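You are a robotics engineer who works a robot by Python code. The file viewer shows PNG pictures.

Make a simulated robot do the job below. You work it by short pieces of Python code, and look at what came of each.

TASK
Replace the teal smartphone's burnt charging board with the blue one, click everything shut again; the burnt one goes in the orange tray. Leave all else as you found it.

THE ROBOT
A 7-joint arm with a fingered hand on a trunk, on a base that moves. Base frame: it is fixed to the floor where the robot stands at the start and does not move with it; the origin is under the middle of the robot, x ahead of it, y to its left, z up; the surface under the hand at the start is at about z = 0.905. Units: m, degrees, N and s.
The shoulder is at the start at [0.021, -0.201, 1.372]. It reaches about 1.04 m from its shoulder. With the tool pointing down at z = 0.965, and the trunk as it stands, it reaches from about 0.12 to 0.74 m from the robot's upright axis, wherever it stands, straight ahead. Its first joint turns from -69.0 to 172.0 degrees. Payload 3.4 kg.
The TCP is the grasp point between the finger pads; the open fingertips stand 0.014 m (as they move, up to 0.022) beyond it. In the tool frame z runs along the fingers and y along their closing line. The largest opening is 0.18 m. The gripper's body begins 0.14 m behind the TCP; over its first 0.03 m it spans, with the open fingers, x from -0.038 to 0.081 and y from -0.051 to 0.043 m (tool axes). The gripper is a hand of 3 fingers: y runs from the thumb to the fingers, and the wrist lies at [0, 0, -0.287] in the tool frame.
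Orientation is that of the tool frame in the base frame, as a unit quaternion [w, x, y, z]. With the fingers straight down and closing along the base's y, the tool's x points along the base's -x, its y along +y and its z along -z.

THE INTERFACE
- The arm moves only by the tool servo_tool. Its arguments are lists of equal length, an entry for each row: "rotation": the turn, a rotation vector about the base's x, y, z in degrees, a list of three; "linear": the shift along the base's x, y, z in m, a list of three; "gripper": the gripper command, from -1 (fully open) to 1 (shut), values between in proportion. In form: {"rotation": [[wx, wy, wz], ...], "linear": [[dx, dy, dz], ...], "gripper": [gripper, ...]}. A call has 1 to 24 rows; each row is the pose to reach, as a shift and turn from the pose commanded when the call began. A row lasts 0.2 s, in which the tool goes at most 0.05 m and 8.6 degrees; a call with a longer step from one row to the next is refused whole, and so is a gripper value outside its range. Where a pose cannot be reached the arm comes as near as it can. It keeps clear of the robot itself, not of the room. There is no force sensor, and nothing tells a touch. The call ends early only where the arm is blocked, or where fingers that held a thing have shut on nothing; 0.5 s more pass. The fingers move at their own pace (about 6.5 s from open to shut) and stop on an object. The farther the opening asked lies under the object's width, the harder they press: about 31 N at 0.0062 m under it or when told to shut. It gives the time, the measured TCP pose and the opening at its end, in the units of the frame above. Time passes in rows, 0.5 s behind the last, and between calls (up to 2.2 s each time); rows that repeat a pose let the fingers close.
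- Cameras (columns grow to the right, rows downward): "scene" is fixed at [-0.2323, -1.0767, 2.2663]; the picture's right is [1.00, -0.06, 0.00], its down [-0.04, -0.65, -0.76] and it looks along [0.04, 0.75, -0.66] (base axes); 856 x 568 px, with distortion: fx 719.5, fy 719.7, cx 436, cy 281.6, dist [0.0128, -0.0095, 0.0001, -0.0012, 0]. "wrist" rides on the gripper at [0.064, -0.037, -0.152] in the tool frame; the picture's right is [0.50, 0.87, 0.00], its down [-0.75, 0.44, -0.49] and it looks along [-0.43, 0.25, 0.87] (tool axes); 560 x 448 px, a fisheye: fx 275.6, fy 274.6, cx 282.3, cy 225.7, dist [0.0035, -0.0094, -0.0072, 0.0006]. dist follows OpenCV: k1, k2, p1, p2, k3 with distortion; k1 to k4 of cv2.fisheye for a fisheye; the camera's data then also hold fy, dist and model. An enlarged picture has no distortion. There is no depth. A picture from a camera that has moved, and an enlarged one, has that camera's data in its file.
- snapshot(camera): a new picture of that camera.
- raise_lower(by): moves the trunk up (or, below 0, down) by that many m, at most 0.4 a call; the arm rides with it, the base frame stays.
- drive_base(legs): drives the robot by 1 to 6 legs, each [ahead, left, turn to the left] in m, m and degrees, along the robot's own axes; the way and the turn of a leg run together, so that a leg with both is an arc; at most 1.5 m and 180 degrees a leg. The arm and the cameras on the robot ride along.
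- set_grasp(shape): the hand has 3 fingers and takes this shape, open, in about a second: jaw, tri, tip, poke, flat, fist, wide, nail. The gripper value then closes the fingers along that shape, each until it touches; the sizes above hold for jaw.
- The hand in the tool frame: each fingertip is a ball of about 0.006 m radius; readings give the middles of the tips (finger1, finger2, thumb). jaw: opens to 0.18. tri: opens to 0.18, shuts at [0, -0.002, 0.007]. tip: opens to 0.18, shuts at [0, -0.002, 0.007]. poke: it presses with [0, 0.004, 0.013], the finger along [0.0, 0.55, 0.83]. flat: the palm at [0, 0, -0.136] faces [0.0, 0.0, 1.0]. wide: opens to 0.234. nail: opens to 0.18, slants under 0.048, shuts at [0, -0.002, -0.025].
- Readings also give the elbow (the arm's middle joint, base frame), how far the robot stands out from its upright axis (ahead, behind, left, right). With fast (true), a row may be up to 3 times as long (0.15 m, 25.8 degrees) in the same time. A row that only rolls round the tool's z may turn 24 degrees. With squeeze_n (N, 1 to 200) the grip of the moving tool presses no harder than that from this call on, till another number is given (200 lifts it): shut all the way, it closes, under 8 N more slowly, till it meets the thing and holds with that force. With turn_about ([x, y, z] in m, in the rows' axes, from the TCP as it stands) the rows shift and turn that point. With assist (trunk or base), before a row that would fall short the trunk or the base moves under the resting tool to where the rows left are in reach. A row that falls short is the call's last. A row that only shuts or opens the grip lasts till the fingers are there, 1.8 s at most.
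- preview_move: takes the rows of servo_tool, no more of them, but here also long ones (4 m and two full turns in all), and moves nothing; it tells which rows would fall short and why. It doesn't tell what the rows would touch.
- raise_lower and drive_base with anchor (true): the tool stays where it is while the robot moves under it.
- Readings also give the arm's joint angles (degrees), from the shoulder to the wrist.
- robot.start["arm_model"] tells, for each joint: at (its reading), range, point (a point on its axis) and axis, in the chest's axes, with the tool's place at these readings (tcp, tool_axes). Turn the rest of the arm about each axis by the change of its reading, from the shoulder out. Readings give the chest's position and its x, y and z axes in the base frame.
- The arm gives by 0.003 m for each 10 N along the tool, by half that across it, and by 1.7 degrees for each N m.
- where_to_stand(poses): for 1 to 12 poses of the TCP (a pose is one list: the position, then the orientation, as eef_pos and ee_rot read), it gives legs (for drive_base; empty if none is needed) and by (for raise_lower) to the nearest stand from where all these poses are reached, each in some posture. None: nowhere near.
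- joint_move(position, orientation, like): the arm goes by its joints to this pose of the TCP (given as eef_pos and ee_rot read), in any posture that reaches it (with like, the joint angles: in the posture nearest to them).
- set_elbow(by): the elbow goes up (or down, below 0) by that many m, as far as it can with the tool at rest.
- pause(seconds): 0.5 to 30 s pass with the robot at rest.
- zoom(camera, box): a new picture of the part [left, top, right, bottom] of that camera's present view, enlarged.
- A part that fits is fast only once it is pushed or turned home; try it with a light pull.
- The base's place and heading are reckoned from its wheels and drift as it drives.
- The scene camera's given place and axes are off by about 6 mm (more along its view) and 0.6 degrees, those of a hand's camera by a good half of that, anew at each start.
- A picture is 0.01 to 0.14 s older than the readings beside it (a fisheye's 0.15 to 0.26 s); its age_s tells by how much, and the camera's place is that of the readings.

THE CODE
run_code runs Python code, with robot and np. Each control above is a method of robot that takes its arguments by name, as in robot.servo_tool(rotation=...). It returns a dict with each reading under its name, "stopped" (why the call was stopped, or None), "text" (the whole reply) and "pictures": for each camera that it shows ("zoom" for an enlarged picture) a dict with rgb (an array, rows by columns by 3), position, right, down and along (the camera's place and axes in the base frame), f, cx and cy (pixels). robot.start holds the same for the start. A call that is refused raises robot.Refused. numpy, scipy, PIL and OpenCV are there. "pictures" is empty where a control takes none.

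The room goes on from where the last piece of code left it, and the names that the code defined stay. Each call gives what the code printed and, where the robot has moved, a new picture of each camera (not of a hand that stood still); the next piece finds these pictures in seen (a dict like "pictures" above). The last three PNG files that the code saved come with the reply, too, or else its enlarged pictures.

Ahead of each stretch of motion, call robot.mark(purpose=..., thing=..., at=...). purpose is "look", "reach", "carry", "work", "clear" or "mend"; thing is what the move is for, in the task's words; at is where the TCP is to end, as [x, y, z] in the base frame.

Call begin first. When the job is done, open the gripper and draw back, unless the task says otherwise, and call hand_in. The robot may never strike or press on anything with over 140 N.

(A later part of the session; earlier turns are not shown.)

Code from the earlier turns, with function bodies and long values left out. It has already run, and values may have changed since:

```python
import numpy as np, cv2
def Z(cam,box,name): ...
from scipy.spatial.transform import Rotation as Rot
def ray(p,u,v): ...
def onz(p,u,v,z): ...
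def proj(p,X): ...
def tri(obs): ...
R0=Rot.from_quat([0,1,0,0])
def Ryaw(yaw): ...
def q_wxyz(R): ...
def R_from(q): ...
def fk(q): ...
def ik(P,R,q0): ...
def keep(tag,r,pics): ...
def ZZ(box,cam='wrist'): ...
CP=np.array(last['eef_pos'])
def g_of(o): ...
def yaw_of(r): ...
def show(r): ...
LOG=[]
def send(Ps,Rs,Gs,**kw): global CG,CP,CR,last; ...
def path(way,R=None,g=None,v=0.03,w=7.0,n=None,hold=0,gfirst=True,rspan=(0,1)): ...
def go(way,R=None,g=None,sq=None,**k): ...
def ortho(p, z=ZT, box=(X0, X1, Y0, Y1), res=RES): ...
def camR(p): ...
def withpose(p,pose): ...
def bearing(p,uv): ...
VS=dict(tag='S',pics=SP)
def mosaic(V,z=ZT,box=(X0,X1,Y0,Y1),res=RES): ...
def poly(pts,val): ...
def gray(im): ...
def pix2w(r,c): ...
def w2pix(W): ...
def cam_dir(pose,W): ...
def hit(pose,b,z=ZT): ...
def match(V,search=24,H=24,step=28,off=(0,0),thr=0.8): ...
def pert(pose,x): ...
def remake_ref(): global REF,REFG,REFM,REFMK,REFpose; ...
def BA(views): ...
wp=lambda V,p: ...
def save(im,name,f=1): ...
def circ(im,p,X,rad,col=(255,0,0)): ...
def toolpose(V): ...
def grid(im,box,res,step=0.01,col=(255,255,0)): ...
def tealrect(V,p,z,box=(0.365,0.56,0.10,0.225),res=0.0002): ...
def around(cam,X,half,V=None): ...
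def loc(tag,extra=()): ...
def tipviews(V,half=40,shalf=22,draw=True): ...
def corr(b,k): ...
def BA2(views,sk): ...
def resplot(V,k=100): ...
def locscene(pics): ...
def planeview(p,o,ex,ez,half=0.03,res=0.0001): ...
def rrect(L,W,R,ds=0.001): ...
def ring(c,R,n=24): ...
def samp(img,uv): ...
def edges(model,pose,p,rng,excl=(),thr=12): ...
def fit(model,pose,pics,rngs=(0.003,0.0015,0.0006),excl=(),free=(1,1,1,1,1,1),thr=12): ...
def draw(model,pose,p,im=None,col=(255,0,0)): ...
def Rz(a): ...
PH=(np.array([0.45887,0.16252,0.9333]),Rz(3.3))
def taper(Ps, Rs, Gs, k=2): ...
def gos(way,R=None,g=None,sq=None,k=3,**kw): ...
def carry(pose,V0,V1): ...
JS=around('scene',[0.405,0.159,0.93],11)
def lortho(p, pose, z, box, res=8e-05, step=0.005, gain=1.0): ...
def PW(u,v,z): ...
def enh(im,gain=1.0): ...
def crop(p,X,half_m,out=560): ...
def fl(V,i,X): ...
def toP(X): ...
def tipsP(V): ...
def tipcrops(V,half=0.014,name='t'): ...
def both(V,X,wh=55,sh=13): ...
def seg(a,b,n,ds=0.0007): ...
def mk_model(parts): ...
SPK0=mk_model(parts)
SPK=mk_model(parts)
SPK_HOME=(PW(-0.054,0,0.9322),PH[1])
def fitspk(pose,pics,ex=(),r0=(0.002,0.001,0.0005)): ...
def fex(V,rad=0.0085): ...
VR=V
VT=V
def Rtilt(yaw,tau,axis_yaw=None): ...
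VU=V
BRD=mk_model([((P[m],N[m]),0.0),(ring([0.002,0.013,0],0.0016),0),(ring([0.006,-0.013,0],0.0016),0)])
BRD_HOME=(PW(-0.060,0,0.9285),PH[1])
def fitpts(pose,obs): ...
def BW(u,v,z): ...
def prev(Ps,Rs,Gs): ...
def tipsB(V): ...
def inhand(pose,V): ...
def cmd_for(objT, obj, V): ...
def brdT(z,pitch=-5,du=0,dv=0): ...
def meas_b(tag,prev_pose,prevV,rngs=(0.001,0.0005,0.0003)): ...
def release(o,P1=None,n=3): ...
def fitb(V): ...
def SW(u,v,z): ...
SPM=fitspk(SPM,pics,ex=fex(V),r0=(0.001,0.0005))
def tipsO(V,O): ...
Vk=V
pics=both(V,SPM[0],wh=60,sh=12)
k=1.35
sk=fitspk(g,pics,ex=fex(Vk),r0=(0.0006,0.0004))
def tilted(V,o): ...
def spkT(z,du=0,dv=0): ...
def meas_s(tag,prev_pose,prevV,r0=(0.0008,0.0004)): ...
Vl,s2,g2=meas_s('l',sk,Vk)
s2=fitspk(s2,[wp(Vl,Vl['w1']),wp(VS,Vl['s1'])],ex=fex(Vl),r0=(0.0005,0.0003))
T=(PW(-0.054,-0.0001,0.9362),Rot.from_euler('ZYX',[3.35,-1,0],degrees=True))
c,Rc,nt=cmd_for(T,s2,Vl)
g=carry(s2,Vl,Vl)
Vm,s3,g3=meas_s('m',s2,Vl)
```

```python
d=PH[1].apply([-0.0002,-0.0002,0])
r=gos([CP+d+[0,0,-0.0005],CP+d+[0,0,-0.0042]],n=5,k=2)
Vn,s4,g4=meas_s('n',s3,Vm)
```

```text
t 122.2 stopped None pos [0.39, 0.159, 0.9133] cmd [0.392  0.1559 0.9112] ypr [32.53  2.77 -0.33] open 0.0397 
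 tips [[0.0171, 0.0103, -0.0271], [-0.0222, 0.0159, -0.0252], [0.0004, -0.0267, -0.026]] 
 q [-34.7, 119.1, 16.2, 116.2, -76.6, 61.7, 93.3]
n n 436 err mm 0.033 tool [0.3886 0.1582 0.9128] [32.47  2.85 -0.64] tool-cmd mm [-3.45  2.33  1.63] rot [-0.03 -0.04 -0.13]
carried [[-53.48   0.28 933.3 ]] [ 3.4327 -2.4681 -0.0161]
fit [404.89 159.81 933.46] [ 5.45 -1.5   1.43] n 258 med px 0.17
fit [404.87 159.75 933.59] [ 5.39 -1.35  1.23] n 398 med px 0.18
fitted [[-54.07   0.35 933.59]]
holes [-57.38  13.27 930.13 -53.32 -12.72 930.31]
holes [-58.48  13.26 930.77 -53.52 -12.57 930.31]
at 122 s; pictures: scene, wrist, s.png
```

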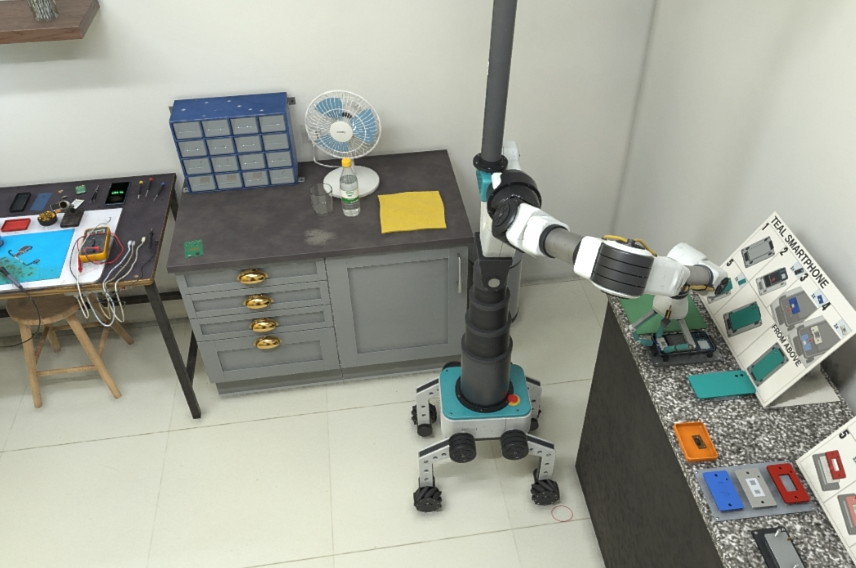

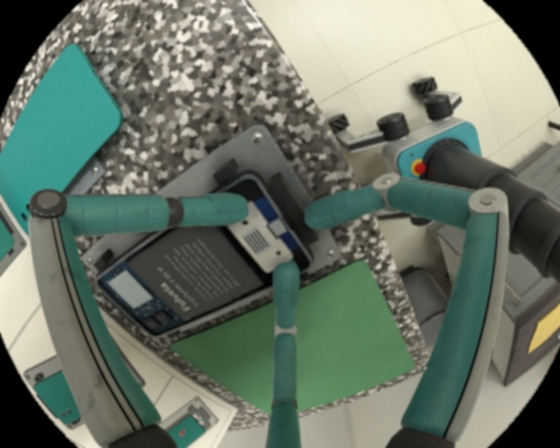

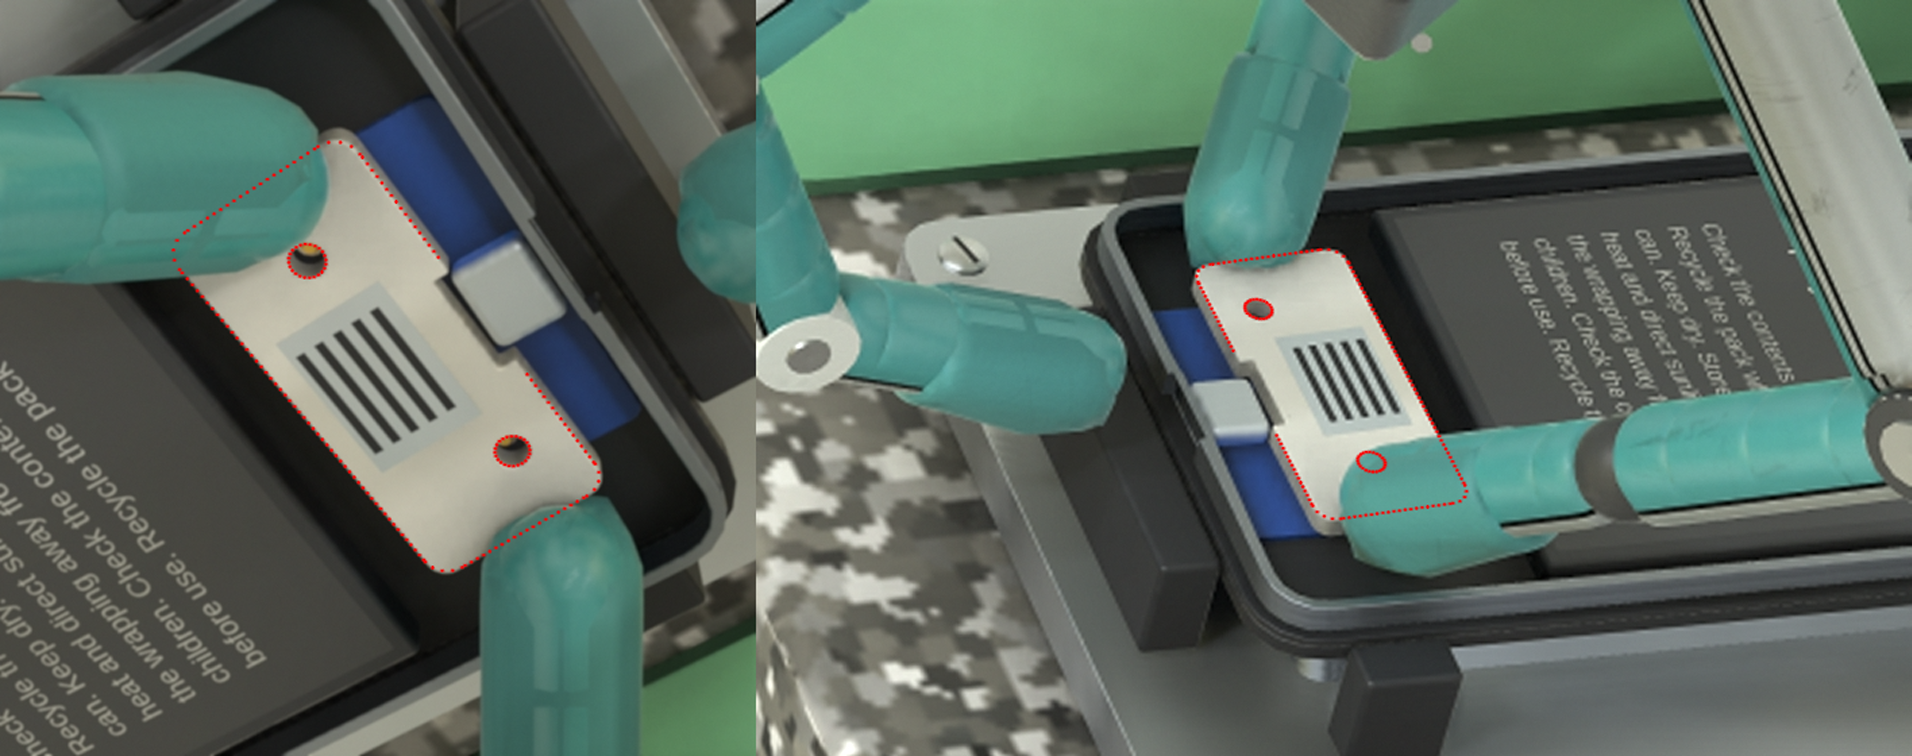

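```python
import inspect
print(tipsP(Vn), toP(Vn['tool'][0]))
print(toP(s4[0]), SPK_HOME)
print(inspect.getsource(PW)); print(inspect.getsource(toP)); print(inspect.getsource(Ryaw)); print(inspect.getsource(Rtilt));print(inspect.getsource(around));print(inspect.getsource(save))
print(SPK0 if not callable(SPK0) else 0)
a=ZZ([100,20,460,308]); save(a['rgb'],'w')
b=around('scene',s4[0],40); save(b['rgb'],'sc')
both(Vn,s4[0],58,10)
```

```text
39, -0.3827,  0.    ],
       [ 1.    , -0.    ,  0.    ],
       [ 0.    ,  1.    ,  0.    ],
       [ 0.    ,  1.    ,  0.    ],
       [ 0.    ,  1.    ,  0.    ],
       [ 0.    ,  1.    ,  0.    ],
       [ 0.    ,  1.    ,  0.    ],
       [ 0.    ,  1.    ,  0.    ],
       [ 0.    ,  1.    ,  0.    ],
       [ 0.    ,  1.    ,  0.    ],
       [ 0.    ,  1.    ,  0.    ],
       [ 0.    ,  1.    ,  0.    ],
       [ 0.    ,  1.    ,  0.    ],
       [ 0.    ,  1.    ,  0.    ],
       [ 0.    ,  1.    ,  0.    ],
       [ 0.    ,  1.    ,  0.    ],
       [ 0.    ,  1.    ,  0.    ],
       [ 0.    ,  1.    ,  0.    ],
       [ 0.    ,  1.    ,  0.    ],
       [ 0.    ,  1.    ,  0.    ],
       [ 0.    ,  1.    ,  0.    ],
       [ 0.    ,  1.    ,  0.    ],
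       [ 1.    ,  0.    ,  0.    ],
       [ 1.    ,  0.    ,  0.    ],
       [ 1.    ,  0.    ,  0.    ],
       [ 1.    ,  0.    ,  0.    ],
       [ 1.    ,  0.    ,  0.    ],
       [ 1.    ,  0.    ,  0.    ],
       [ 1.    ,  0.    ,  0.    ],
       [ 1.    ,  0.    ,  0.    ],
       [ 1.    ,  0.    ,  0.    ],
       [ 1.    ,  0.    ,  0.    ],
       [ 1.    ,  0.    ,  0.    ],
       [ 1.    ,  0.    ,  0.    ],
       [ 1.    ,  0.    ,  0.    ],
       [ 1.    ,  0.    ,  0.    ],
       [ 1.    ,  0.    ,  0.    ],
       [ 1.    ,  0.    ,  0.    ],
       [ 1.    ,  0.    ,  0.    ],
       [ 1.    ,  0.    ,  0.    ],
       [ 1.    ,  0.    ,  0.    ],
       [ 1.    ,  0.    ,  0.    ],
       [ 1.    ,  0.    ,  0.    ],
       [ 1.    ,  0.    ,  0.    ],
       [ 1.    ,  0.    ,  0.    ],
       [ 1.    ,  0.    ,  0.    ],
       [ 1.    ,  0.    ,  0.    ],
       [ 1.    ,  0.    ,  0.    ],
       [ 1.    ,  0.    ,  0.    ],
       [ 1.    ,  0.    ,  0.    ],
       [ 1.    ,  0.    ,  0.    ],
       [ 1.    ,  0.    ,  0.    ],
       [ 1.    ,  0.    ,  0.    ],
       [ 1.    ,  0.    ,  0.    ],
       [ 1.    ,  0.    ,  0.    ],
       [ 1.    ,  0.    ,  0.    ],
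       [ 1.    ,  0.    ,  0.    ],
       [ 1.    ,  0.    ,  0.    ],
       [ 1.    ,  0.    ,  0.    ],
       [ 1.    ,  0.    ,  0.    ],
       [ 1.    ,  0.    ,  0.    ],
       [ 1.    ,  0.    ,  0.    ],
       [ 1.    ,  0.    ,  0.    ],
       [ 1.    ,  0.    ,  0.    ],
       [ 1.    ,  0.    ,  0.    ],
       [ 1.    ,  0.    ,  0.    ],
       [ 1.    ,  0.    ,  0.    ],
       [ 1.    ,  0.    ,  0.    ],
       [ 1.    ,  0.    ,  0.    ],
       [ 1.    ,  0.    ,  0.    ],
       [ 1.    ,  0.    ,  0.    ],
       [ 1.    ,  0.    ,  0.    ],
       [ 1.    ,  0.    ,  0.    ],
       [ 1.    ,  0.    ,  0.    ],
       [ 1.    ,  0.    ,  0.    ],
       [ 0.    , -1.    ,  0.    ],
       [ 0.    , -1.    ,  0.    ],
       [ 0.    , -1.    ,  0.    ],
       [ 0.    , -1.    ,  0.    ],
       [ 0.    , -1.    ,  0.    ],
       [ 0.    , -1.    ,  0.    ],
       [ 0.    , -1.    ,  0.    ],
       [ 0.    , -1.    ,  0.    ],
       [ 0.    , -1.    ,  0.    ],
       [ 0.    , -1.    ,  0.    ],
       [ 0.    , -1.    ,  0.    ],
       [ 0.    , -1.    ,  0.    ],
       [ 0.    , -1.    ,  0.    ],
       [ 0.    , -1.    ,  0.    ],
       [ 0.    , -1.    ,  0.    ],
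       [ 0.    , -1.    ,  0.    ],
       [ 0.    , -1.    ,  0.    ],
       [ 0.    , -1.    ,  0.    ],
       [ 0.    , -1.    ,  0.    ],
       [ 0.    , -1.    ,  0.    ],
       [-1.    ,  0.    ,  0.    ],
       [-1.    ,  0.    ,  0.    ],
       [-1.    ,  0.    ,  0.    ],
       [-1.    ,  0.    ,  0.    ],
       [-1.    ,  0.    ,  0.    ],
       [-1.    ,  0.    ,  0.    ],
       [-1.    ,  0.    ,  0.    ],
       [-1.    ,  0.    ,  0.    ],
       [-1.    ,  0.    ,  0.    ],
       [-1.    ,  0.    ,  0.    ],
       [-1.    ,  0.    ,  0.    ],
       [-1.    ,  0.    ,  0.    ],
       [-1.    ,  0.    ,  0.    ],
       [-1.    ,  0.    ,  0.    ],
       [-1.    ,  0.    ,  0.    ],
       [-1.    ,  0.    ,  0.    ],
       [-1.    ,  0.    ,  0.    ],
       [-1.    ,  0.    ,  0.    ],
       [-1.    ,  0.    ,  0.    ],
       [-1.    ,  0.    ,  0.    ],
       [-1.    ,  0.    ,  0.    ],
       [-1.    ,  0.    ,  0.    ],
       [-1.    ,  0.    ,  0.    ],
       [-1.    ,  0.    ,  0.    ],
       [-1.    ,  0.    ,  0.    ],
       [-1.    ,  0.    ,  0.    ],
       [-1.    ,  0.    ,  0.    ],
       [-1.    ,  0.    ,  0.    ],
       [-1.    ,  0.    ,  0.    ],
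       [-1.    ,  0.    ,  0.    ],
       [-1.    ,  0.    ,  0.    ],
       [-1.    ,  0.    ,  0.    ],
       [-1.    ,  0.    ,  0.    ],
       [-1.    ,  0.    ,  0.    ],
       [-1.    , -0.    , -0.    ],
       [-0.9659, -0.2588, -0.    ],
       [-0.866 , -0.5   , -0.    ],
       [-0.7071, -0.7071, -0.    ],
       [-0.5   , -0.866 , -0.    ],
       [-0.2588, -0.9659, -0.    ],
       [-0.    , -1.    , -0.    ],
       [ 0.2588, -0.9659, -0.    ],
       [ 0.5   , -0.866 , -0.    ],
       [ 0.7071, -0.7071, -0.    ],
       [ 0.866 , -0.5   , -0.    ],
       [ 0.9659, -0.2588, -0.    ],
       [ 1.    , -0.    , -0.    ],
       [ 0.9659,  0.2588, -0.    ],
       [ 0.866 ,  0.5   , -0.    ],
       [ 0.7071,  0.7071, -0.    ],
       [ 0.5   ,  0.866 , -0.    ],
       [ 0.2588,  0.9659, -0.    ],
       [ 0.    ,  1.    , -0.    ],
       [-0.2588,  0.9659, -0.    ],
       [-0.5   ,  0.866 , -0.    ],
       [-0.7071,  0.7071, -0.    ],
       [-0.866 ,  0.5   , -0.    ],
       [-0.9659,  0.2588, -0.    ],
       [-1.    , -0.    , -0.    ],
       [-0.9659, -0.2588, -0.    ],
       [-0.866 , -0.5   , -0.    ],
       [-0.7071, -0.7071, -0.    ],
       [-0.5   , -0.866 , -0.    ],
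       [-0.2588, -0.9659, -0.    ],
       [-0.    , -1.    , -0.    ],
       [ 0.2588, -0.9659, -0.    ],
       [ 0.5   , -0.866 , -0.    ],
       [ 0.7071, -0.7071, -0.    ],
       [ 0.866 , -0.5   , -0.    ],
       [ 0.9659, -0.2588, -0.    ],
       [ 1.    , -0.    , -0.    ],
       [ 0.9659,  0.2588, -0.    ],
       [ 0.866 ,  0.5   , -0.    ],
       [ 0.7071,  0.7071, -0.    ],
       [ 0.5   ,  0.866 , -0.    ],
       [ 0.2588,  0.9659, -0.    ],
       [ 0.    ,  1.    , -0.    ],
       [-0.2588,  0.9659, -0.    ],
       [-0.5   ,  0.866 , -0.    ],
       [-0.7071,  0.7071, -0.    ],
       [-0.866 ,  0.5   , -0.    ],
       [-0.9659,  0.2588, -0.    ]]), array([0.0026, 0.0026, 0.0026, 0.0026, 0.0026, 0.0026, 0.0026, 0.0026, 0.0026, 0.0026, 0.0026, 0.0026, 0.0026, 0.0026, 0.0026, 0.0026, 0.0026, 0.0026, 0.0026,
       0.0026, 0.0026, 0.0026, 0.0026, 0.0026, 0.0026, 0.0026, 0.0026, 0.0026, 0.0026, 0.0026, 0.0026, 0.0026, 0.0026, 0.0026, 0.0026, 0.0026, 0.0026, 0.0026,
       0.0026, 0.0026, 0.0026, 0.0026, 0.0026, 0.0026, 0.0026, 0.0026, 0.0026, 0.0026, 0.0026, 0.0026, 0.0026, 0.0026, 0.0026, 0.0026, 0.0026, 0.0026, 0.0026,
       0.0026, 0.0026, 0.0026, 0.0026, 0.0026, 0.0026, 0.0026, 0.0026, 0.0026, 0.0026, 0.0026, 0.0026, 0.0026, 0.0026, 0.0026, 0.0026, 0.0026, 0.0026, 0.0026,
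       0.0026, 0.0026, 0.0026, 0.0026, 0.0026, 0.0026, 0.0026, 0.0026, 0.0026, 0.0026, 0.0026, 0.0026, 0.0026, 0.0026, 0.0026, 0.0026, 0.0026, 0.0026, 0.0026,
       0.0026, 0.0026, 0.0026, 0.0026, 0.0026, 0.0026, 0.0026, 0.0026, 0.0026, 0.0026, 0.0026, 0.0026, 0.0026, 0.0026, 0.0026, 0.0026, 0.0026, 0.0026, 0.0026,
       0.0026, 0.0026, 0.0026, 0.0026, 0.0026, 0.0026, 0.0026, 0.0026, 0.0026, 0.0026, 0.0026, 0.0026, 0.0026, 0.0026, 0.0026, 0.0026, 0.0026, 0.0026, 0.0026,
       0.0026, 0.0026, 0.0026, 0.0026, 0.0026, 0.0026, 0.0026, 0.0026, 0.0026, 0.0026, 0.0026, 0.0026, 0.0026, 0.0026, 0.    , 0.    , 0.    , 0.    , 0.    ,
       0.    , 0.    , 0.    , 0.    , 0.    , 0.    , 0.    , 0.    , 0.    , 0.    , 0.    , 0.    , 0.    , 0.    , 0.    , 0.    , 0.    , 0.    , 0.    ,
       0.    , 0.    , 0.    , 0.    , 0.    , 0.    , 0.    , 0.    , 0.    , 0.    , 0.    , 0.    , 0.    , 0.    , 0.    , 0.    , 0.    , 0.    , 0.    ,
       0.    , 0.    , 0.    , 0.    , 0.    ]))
at 122 s; pictures: w.png, sc.png, s.png
```

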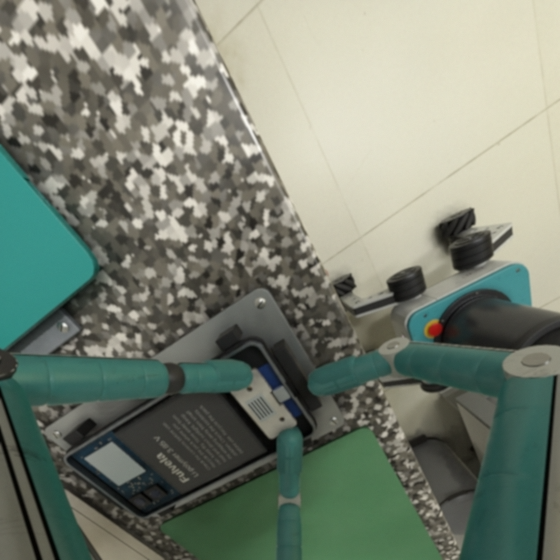

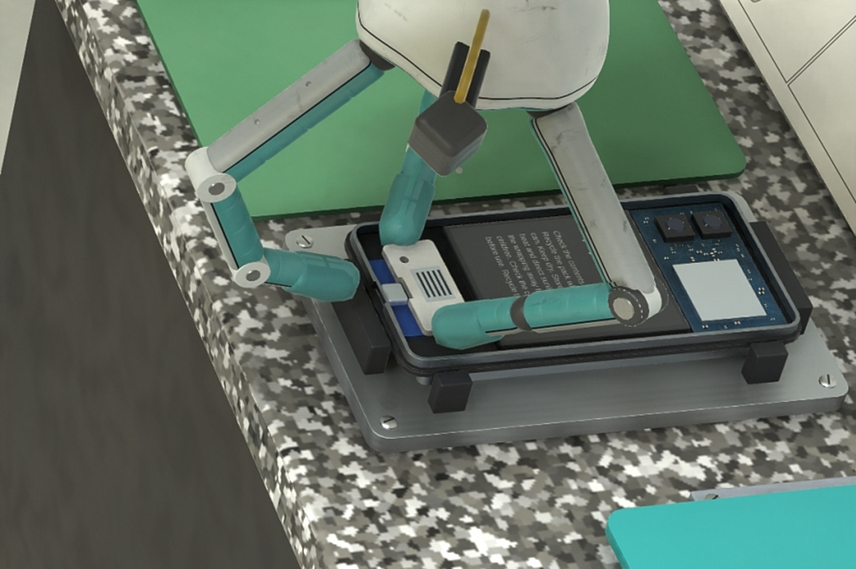

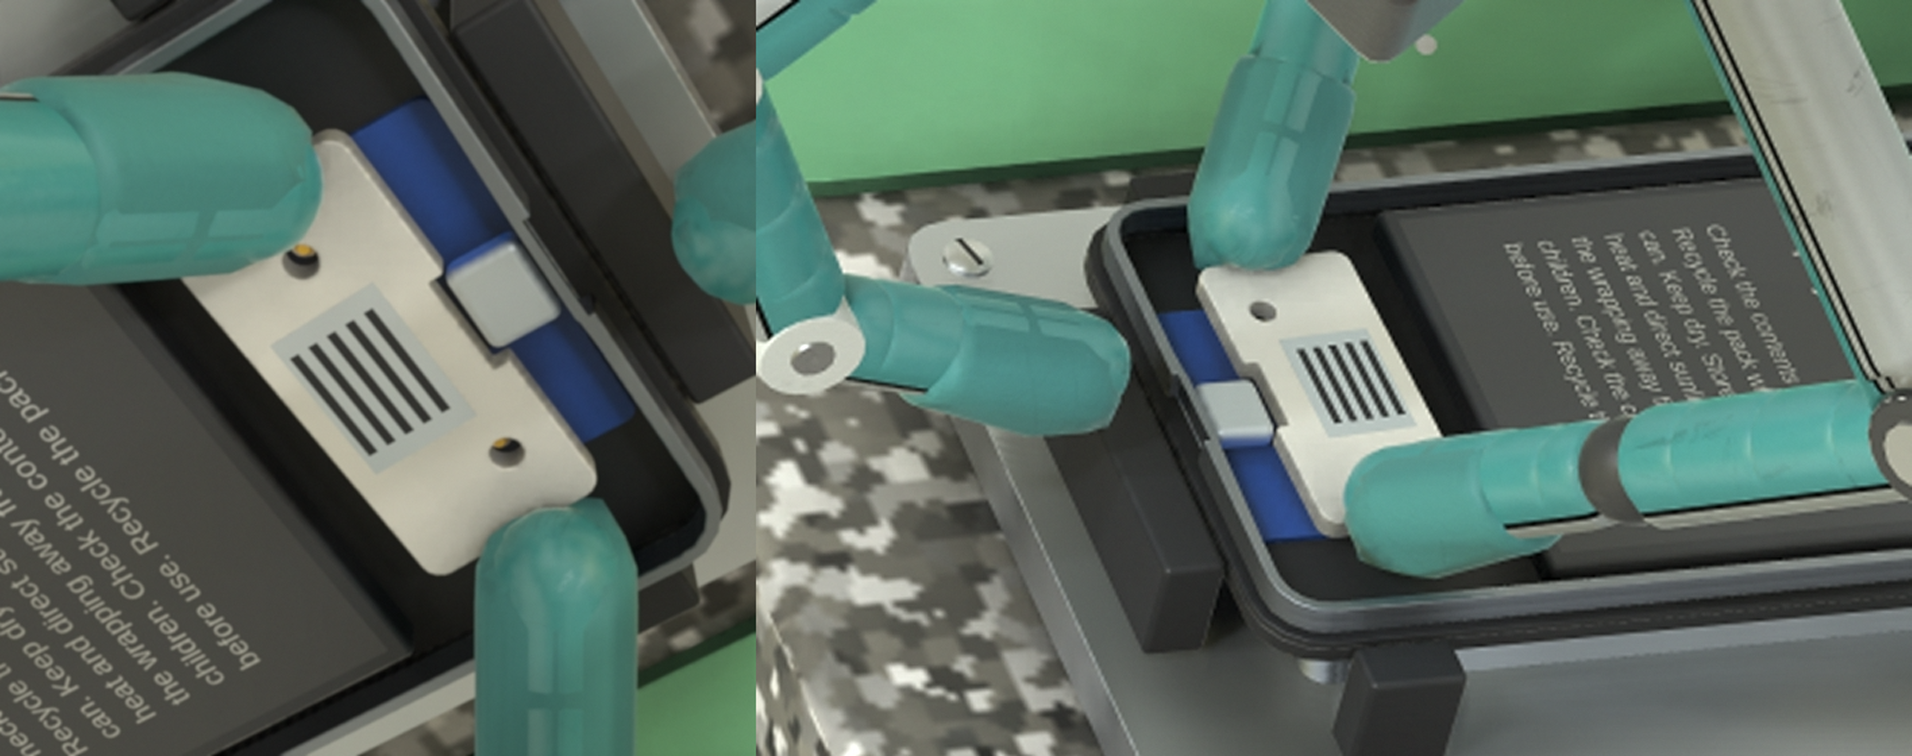

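```python
print(tipsP(Vn), toP(Vn['tool'][0]))
print(toP(s4[0]), toP(SPK_HOME[0]))
print(SPK0[0].min(0),SPK0[0].max(0))
for l in LOG[-22:]: print(l[0].round(4),(l[1]*R0.inv()).as_euler('zyx',degrees=True).round(1),l[2])
```

```text
[[-88.99   0.62 940.89]
 [-57.54  24.64 937.21]
 [-56.47 -23.57 938.35]] [[-70.43  -0.27 912.83]]
[[-54.07   0.35 933.59]] [[-54.   -0.  932.2]]
[-0.0095 -0.021   0.    ] [0.0095 0.021  0.    ]
[0.3897 0.1565 0.9432] [33.5  8.  -0.5] [0.3879 0.1587 0.944 ]
[0.3897 0.1568 0.9428] [33.5  8.  -0.5] [0.3886 0.1575 0.9442]
[0.3912 0.1563 0.9568] [33.5  8.  -0.5] [0.3896 0.1582 0.9573]
[ 0.403 -0.129  0.925] [33.5  8.  -0.5] [ 0.4016 -0.1269  0.9241]
[ 0.403  -0.129   0.9244] [33.5  8.  -0.5] [ 0.4007 -0.1271  0.925 ]
[ 0.5543 -0.1003  0.9292] [130.6  -1.5  -7.9] [ 0.5519 -0.0972  0.9296]
[ 0.554  -0.1009  0.9205] [130.6  -1.5  -7.9] [ 0.5521 -0.0992  0.9218]
[ 0.554  -0.1009  0.9455] [130.6  -1.5  -7.9] [ 0.5519 -0.1001  0.945 ]
[0.3956 0.1559 0.9518] [28.6 18.1 -1. ] [0.3953 0.1569 0.9511]
[0.3952 0.1558 0.947 ] [28.6 18.1 -1. ] [0.3933 0.1575 0.9473]
[0.3955 0.1552 0.9443] [28.6 18.1 -1. ] [0.394  0.1583 0.9445]
[0.3955 0.1552 0.9443] [28.6 18.1 -1. ] [0.3928 0.1562 0.9458]
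[0.3945 0.1545 0.946 ] [42.3  7.8 -1.7] [0.3922 0.1569 0.9459]
[0.3945 0.1551 0.9385] [42.3  7.8 -1.7] [0.3932 0.158  0.9446]
[0.3945 0.1551 0.9355] [42.3  7.8 -1.7] [0.3932 0.1579 0.9446]
[0.3945 0.162  0.965 ] [40.   3.9 -0.7] [0.3935 0.1663 0.9652]
[0.3949 0.2929 0.9383] [35.6  0.  -0. ] [0.3944 0.296  0.9394]
[0.3949 0.2929 0.8963] [35.6  0.  -0. ] [0.3936 0.2946 0.897 ]
[0.3947 0.2931 0.8899] [35.6  0.  -0. ] [0.3928 0.295  0.8906]
[0.3936 0.1568 0.9165] [29.9 -0.2 -0.7] [0.3922 0.1589 0.9168]
[0.3922 0.1561 0.9154] [32.6  2.9 -0.6] [0.3902 0.1588 0.9157]
[0.392  0.1559 0.9112] [32.6  2.9 -0.6] [0.39   0.159  0.9133]
at 122 s; pictures: none, as the robot has not moved
```

```python
robot.mark(purpose='clear',thing='speaker on its dowels',at=[float(x) for x in CP+[0,0,0.012]])
r=release(0.046,P1=CP+[0,0,0.001],n=6)
print(r['opening'],r['fingertips'])
Vr=loc('spkrel');pics=both(Vr,s4[0],58,10)
s5=fitspk(s4,pics,ex=fex(Vr),r0=(0.001,0.0005));print(toP(s5[0]),tipsP(Vr))
```

```text
t 123.5 stopped None pos [0.3899, 0.1578, 0.9138] cmd [0.392  0.1559 0.9122] ypr [32.68  2.96 -0.51] open 0.0459 
 tips [[0.0185, 0.0109, -0.0259], [-0.023, 0.0167, -0.0264], [0.0001, -0.03, -0.0239]] 
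 q [-34.6, 119.1, 16.1, 116.4, -76.7, 61.8, 93.4]
0.0459 [[0.0185, 0.0109, -0.0259], [-0.023, 0.0167, -0.0264], [0.0001, -0.03, -0.0239]]
spkrel n 432 err mm 0.032 tool [0.3875 0.1578 0.9123] [32.57  2.95 -0.76] tool-cmd mm [-4.54  1.9   0.15] rot [-0.15  0.06 -0.04]
fit [404.51 158.76 934.96] [ 5.1  -0.81  3.52] n 295 med px 0.48
fit [404.47 158.68 935.09] [ 5.11 -0.35  3.35] n 374 med px 0.32
[[-54.53  -0.71 935.09]] [[-91.62   0.11 939.32]
 [-58.28  25.44 937.82]
 [-55.73 -26.61 935.72]]
at 124 s; pictures: scene, wrist, s.png
```

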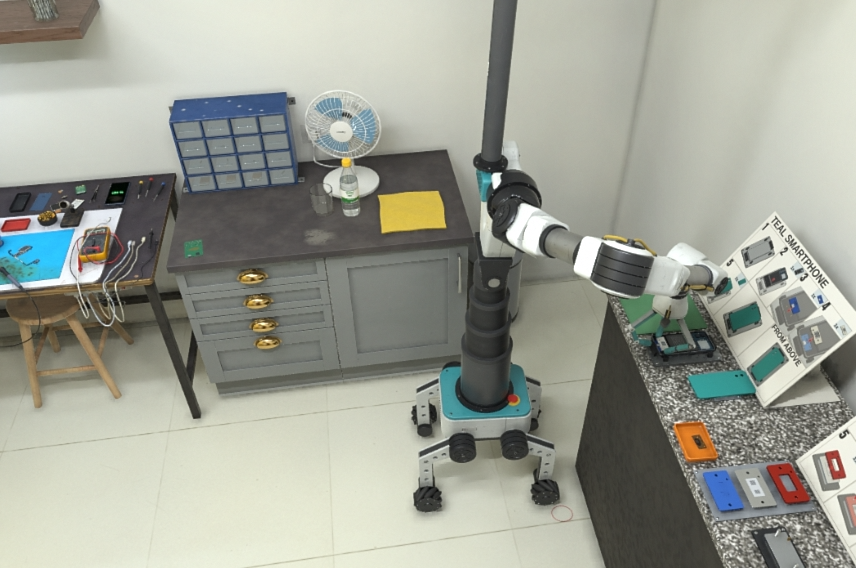

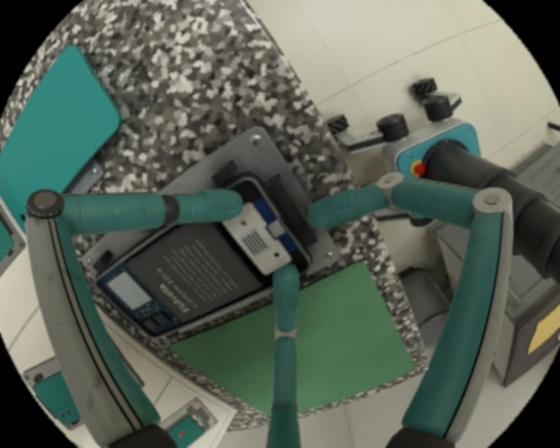

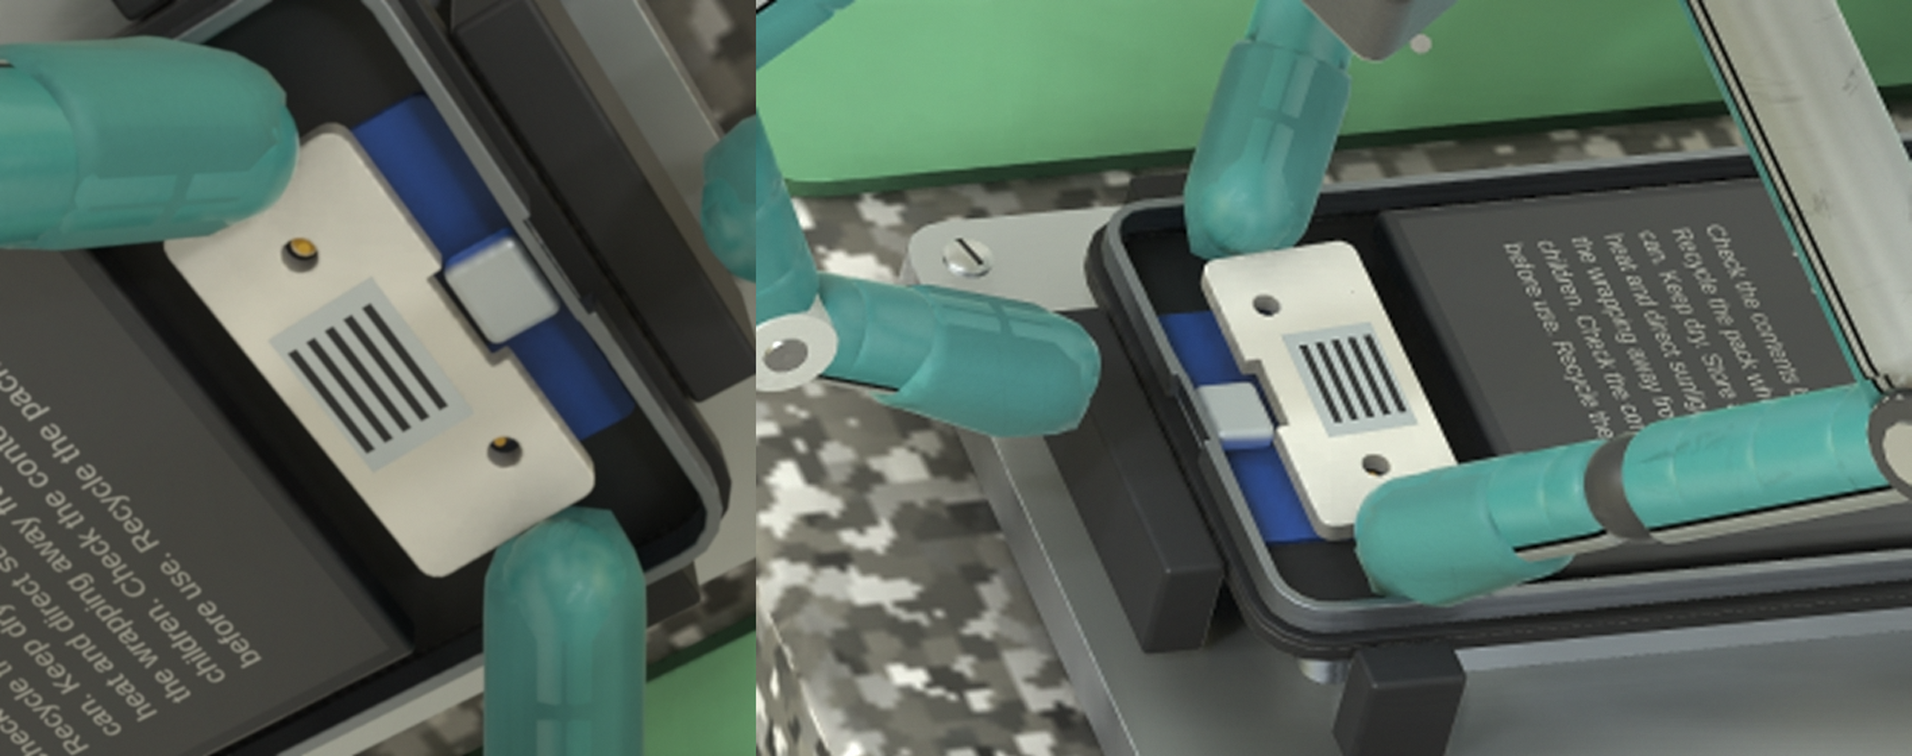

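```python
r=robot.snapshot(camera='wrist');print({k:v for k,v in r.items() if k not in('pictures','text')})
Vr=loc('spkrel2');pics=both(Vr,s5[0],48,7)
s5=fitspk(s5,pics,ex=fex(Vr),r0=(0.001,0.0005));print(toP(s5[0]),tipsP(Vr))
print('holes',toP(s5[0]+s5[1].apply([[-0.004,0.013,-0.003],[0,-0.013,-0.003]])).ravel())
save(np.hstack([draw(SPK0,s5,pics[0]),draw(SPK0,s5,pics[1])[:560]]),'d',1.35)
b=around('scene',PW(-0.056,0.022,0.934),5);save(b['rgb'],'sc',1.3)
```

```text
{'stopped': None, 'taken': ''}
spkrel2 n 432 err mm 0.032 tool [0.3875 0.1578 0.9123] [32.57  2.94 -0.76] tool-cmd mm [-4.54  1.9   0.15] rot [-0.15  0.06 -0.04]
fit [404.56 158.8  934.88] [ 5.11 -0.28  3.39] n 292 med px 0.5
fit [404.51 158.71 935.03] [5.1  0.07 3.23] n 362 med px 0.35
[[-54.49  -0.67 935.03]] [[-91.62   0.11 939.32]
 [-58.28  25.44 937.82]
 [-55.73 -26.61 935.72]]
holes [-58.9   12.34 932.77 -54.09 -13.48 931.3 ]
at 124 s; pictures: s.png, d.png, sc.png
```

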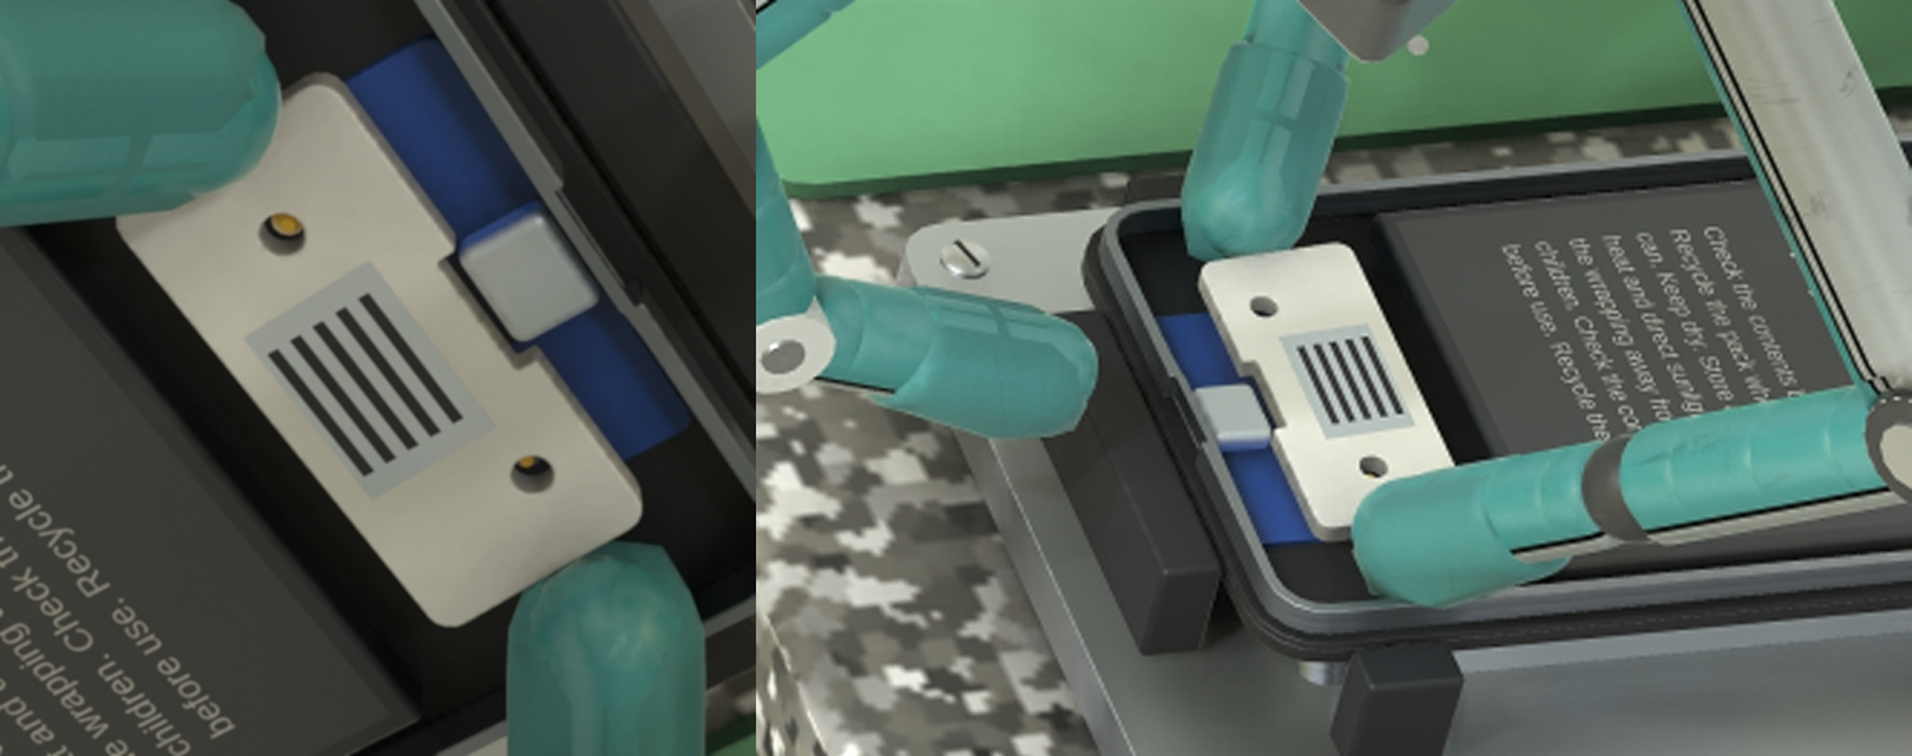

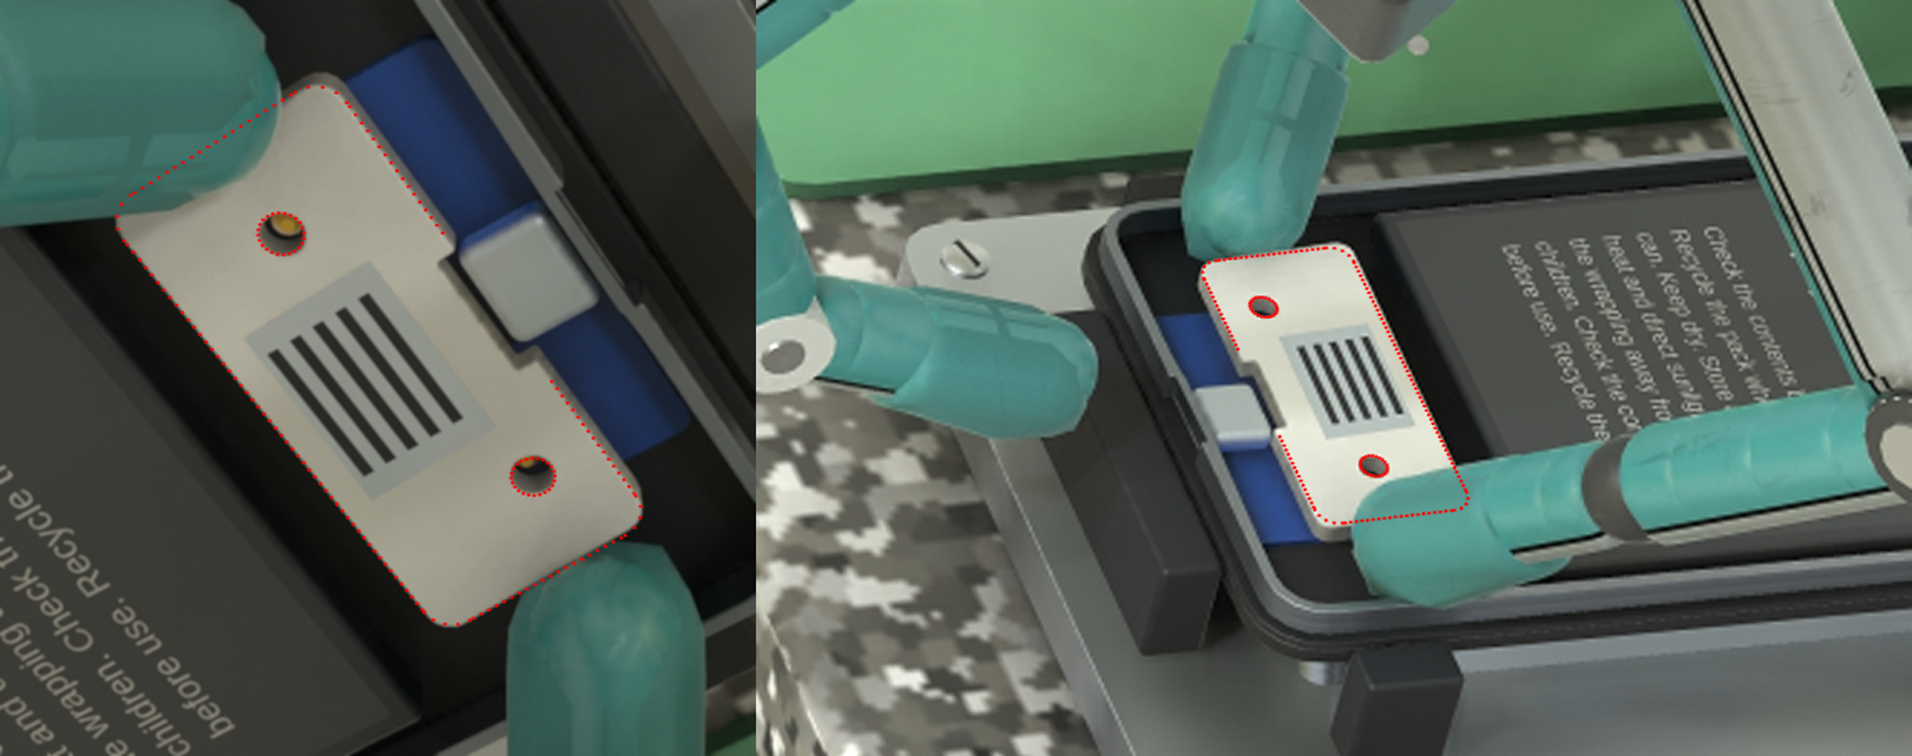

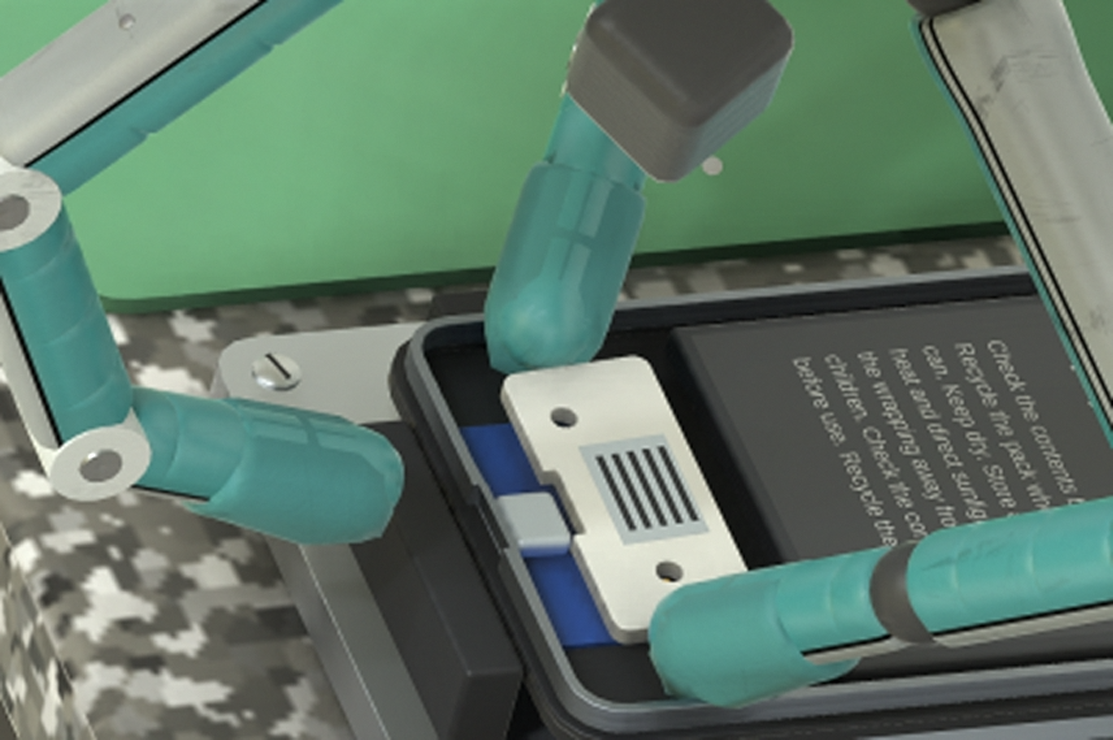

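```python
r=robot.pause(seconds=0.5);last=r;show(r)
Vr=loc('spkrel3');pics=both(Vr,s5[0],58,7)
s5=fitspk(s5,pics,ex=fex(Vr),r0=(0.001,0.0005));print(toP(s5[0]),tipsP(Vr))
```

```text
t 124.0 stopped None pos [0.3899, 0.1579, 0.9141] cmd [0.392  0.1559 0.9122] ypr [32.67  2.99 -0.4 ] open 0.0455 
 tips [[0.0185, 0.0109, -0.0259], [-0.0259, 0.0174, -0.0248], [0.0001, -0.03, -0.0239]] 
 q [-34.5, 119.1, 16.1, 116.4, -76.7, 61.8, 93.3]
spkrel3 n 432 err mm 0.031 tool [0.3877 0.1578 0.9124] [32.55  2.93 -0.72] tool-cmd mm [-4.38  1.93  0.25] rot [-0.11  0.05 -0.06]
fit [404.98 159.8  933.94] [ 4.98 -3.8   4.24] n 279 med px 0.29
fit [404.89 159.66 934.17] [ 4.88 -3.85  4.24] n 436 med px 0.3
[[-54.06   0.25 934.17]] [[-91.47   0.12 939.42]
 [-56.01  27.45 936.21]
 [-55.59 -26.62 935.81]]
at 124 s; pictures: scene, wrist, s.png
```

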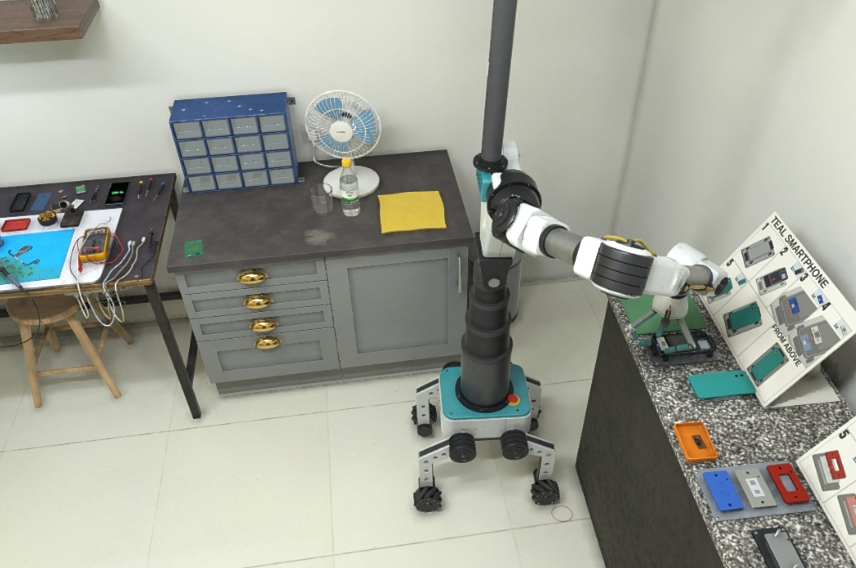

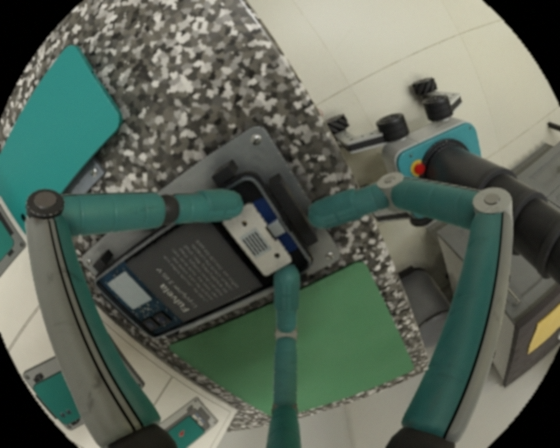

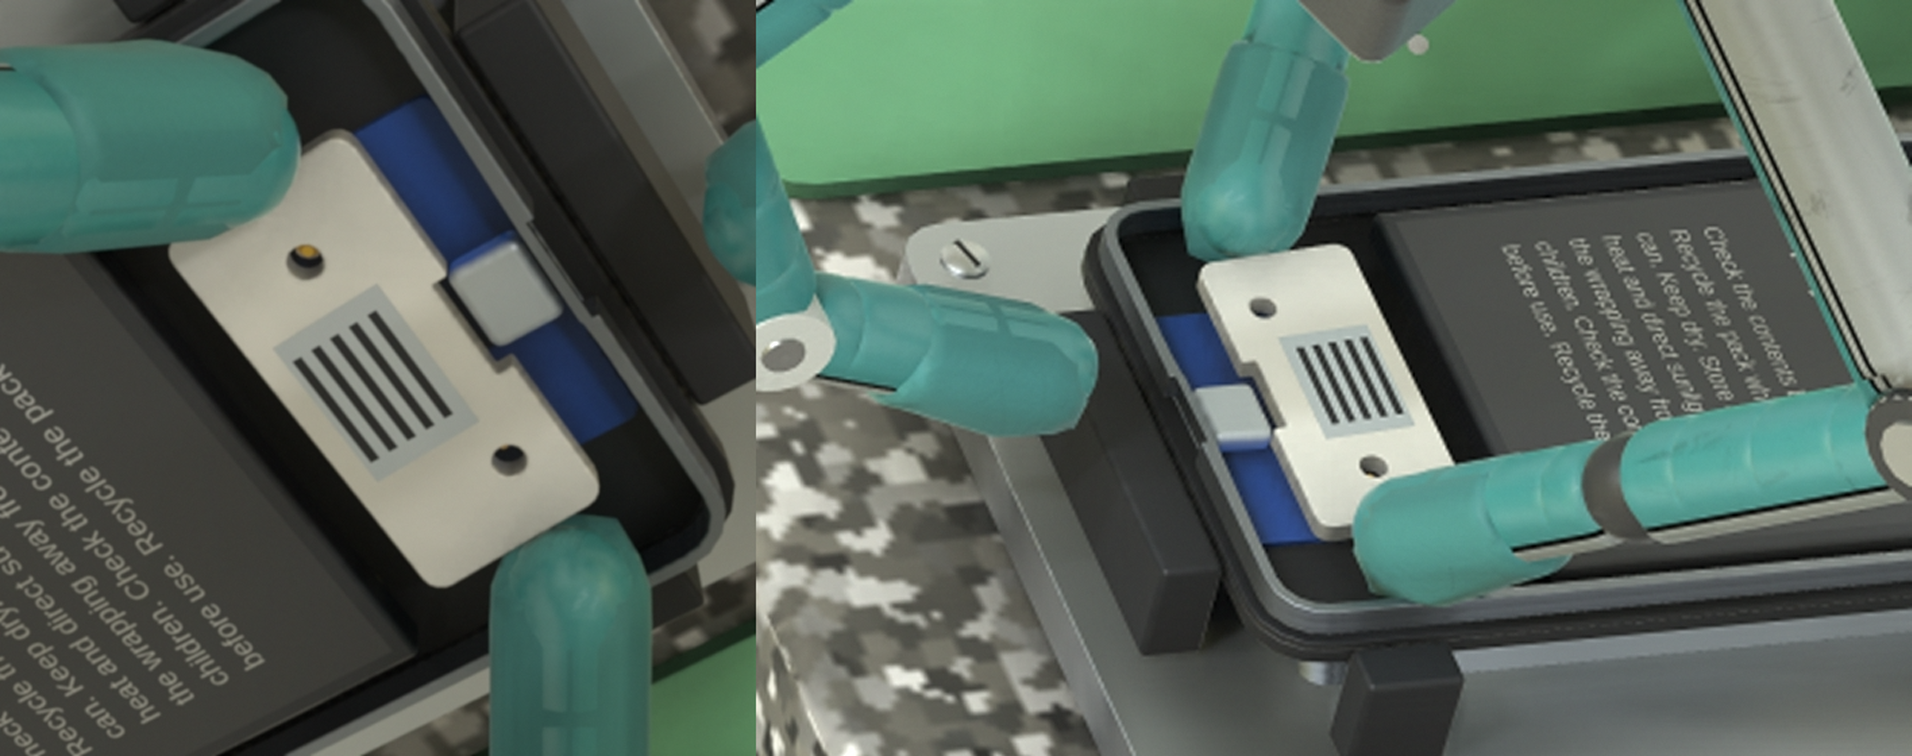

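```python
print('holes top',toP(s5[0]+s5[1].apply([[-0.004,0.013,0],[0,-0.013,0]])))
print('holes bot',toP(s5[0]+s5[1].apply([[-0.004,0.013,-0.004],[0,-0.013,-0.004]])))
print('corners bot',toP(s5[0]+s5[1].apply([[-0.0095,0.021,-0.004],[0.0095,0.021,-0.004],[0.0095,-0.021,-0.004],[-0.0095,-0.021,-0.004]])))
def crop(p,X,h=40,f=6,marks=()):
    u,v=proj(p,X)[0];x0,y0=int(u)-h,int(v)-h
    im=cv2.resize(p['rgb'][y0:y0+2*h,x0:x0+2*h],None,fx=f,fy=f,interpolation=cv2.INTER_CUBIC)
    im=(255*(im/255.)**0.7).astype(np.uint8)
    for M,c in marks:
        q=(proj(p,M)[0]-[x0,y0]+0.5)*f-0.5;cv2.circle(im,(int(q[0]),int(q[1])),2,c,-1)
    return im
ims=[]
for uv in ((-0.058,0.013),(-0.054,-0.013)):
    mk=[(PW(*uv,z),c) for z,c in ((0.9281,(0,0,255)),(0.930,(0,255,0)),(0.931,(255,0,0)),(0.932,(255,0,255)))]
    ims.append(np.hstack([crop(pics[0],PW(*uv,0.933),marks=mk),crop(pics[1],PW(*uv,0.933),marks=mk)]))
save(np.vstack(ims),'h')
save(np.hstack([draw(SPK0,s5,pics[0]),draw(SPK0,s5,pics[1])[:560]]),'d',1.35)
print(type(JS), JS.keys() if isinstance(JS,dict) else '')
pj=wp(VS,JS);save(np.hstack([crop(pj,PW(-0.054,0,0.932),h=120,f=3),crop(pics[1],PW(-0.054,0,0.932),h=120,f=3)]),'j')
```

```text
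holes top [[-58.47  13.1  934.86]
 [-53.63 -12.71 933.21]]
holes bot [[-58.21  13.4  930.88]
 [-53.37 -12.4  929.23]]
corners bot [[-63.95  21.23 931.1 ]
 [-45.    21.75 932.38]
 [-43.64 -20.11 929.28]
 [-62.59 -20.64 928.  ]]
<class 'dict'> dict_keys(['position', 'right', 'down', 'along', 'f', 'cx', 'cy', 'age_s', 'rgb'])
at 124 s; pictures: h.png, d.png, j.png
```

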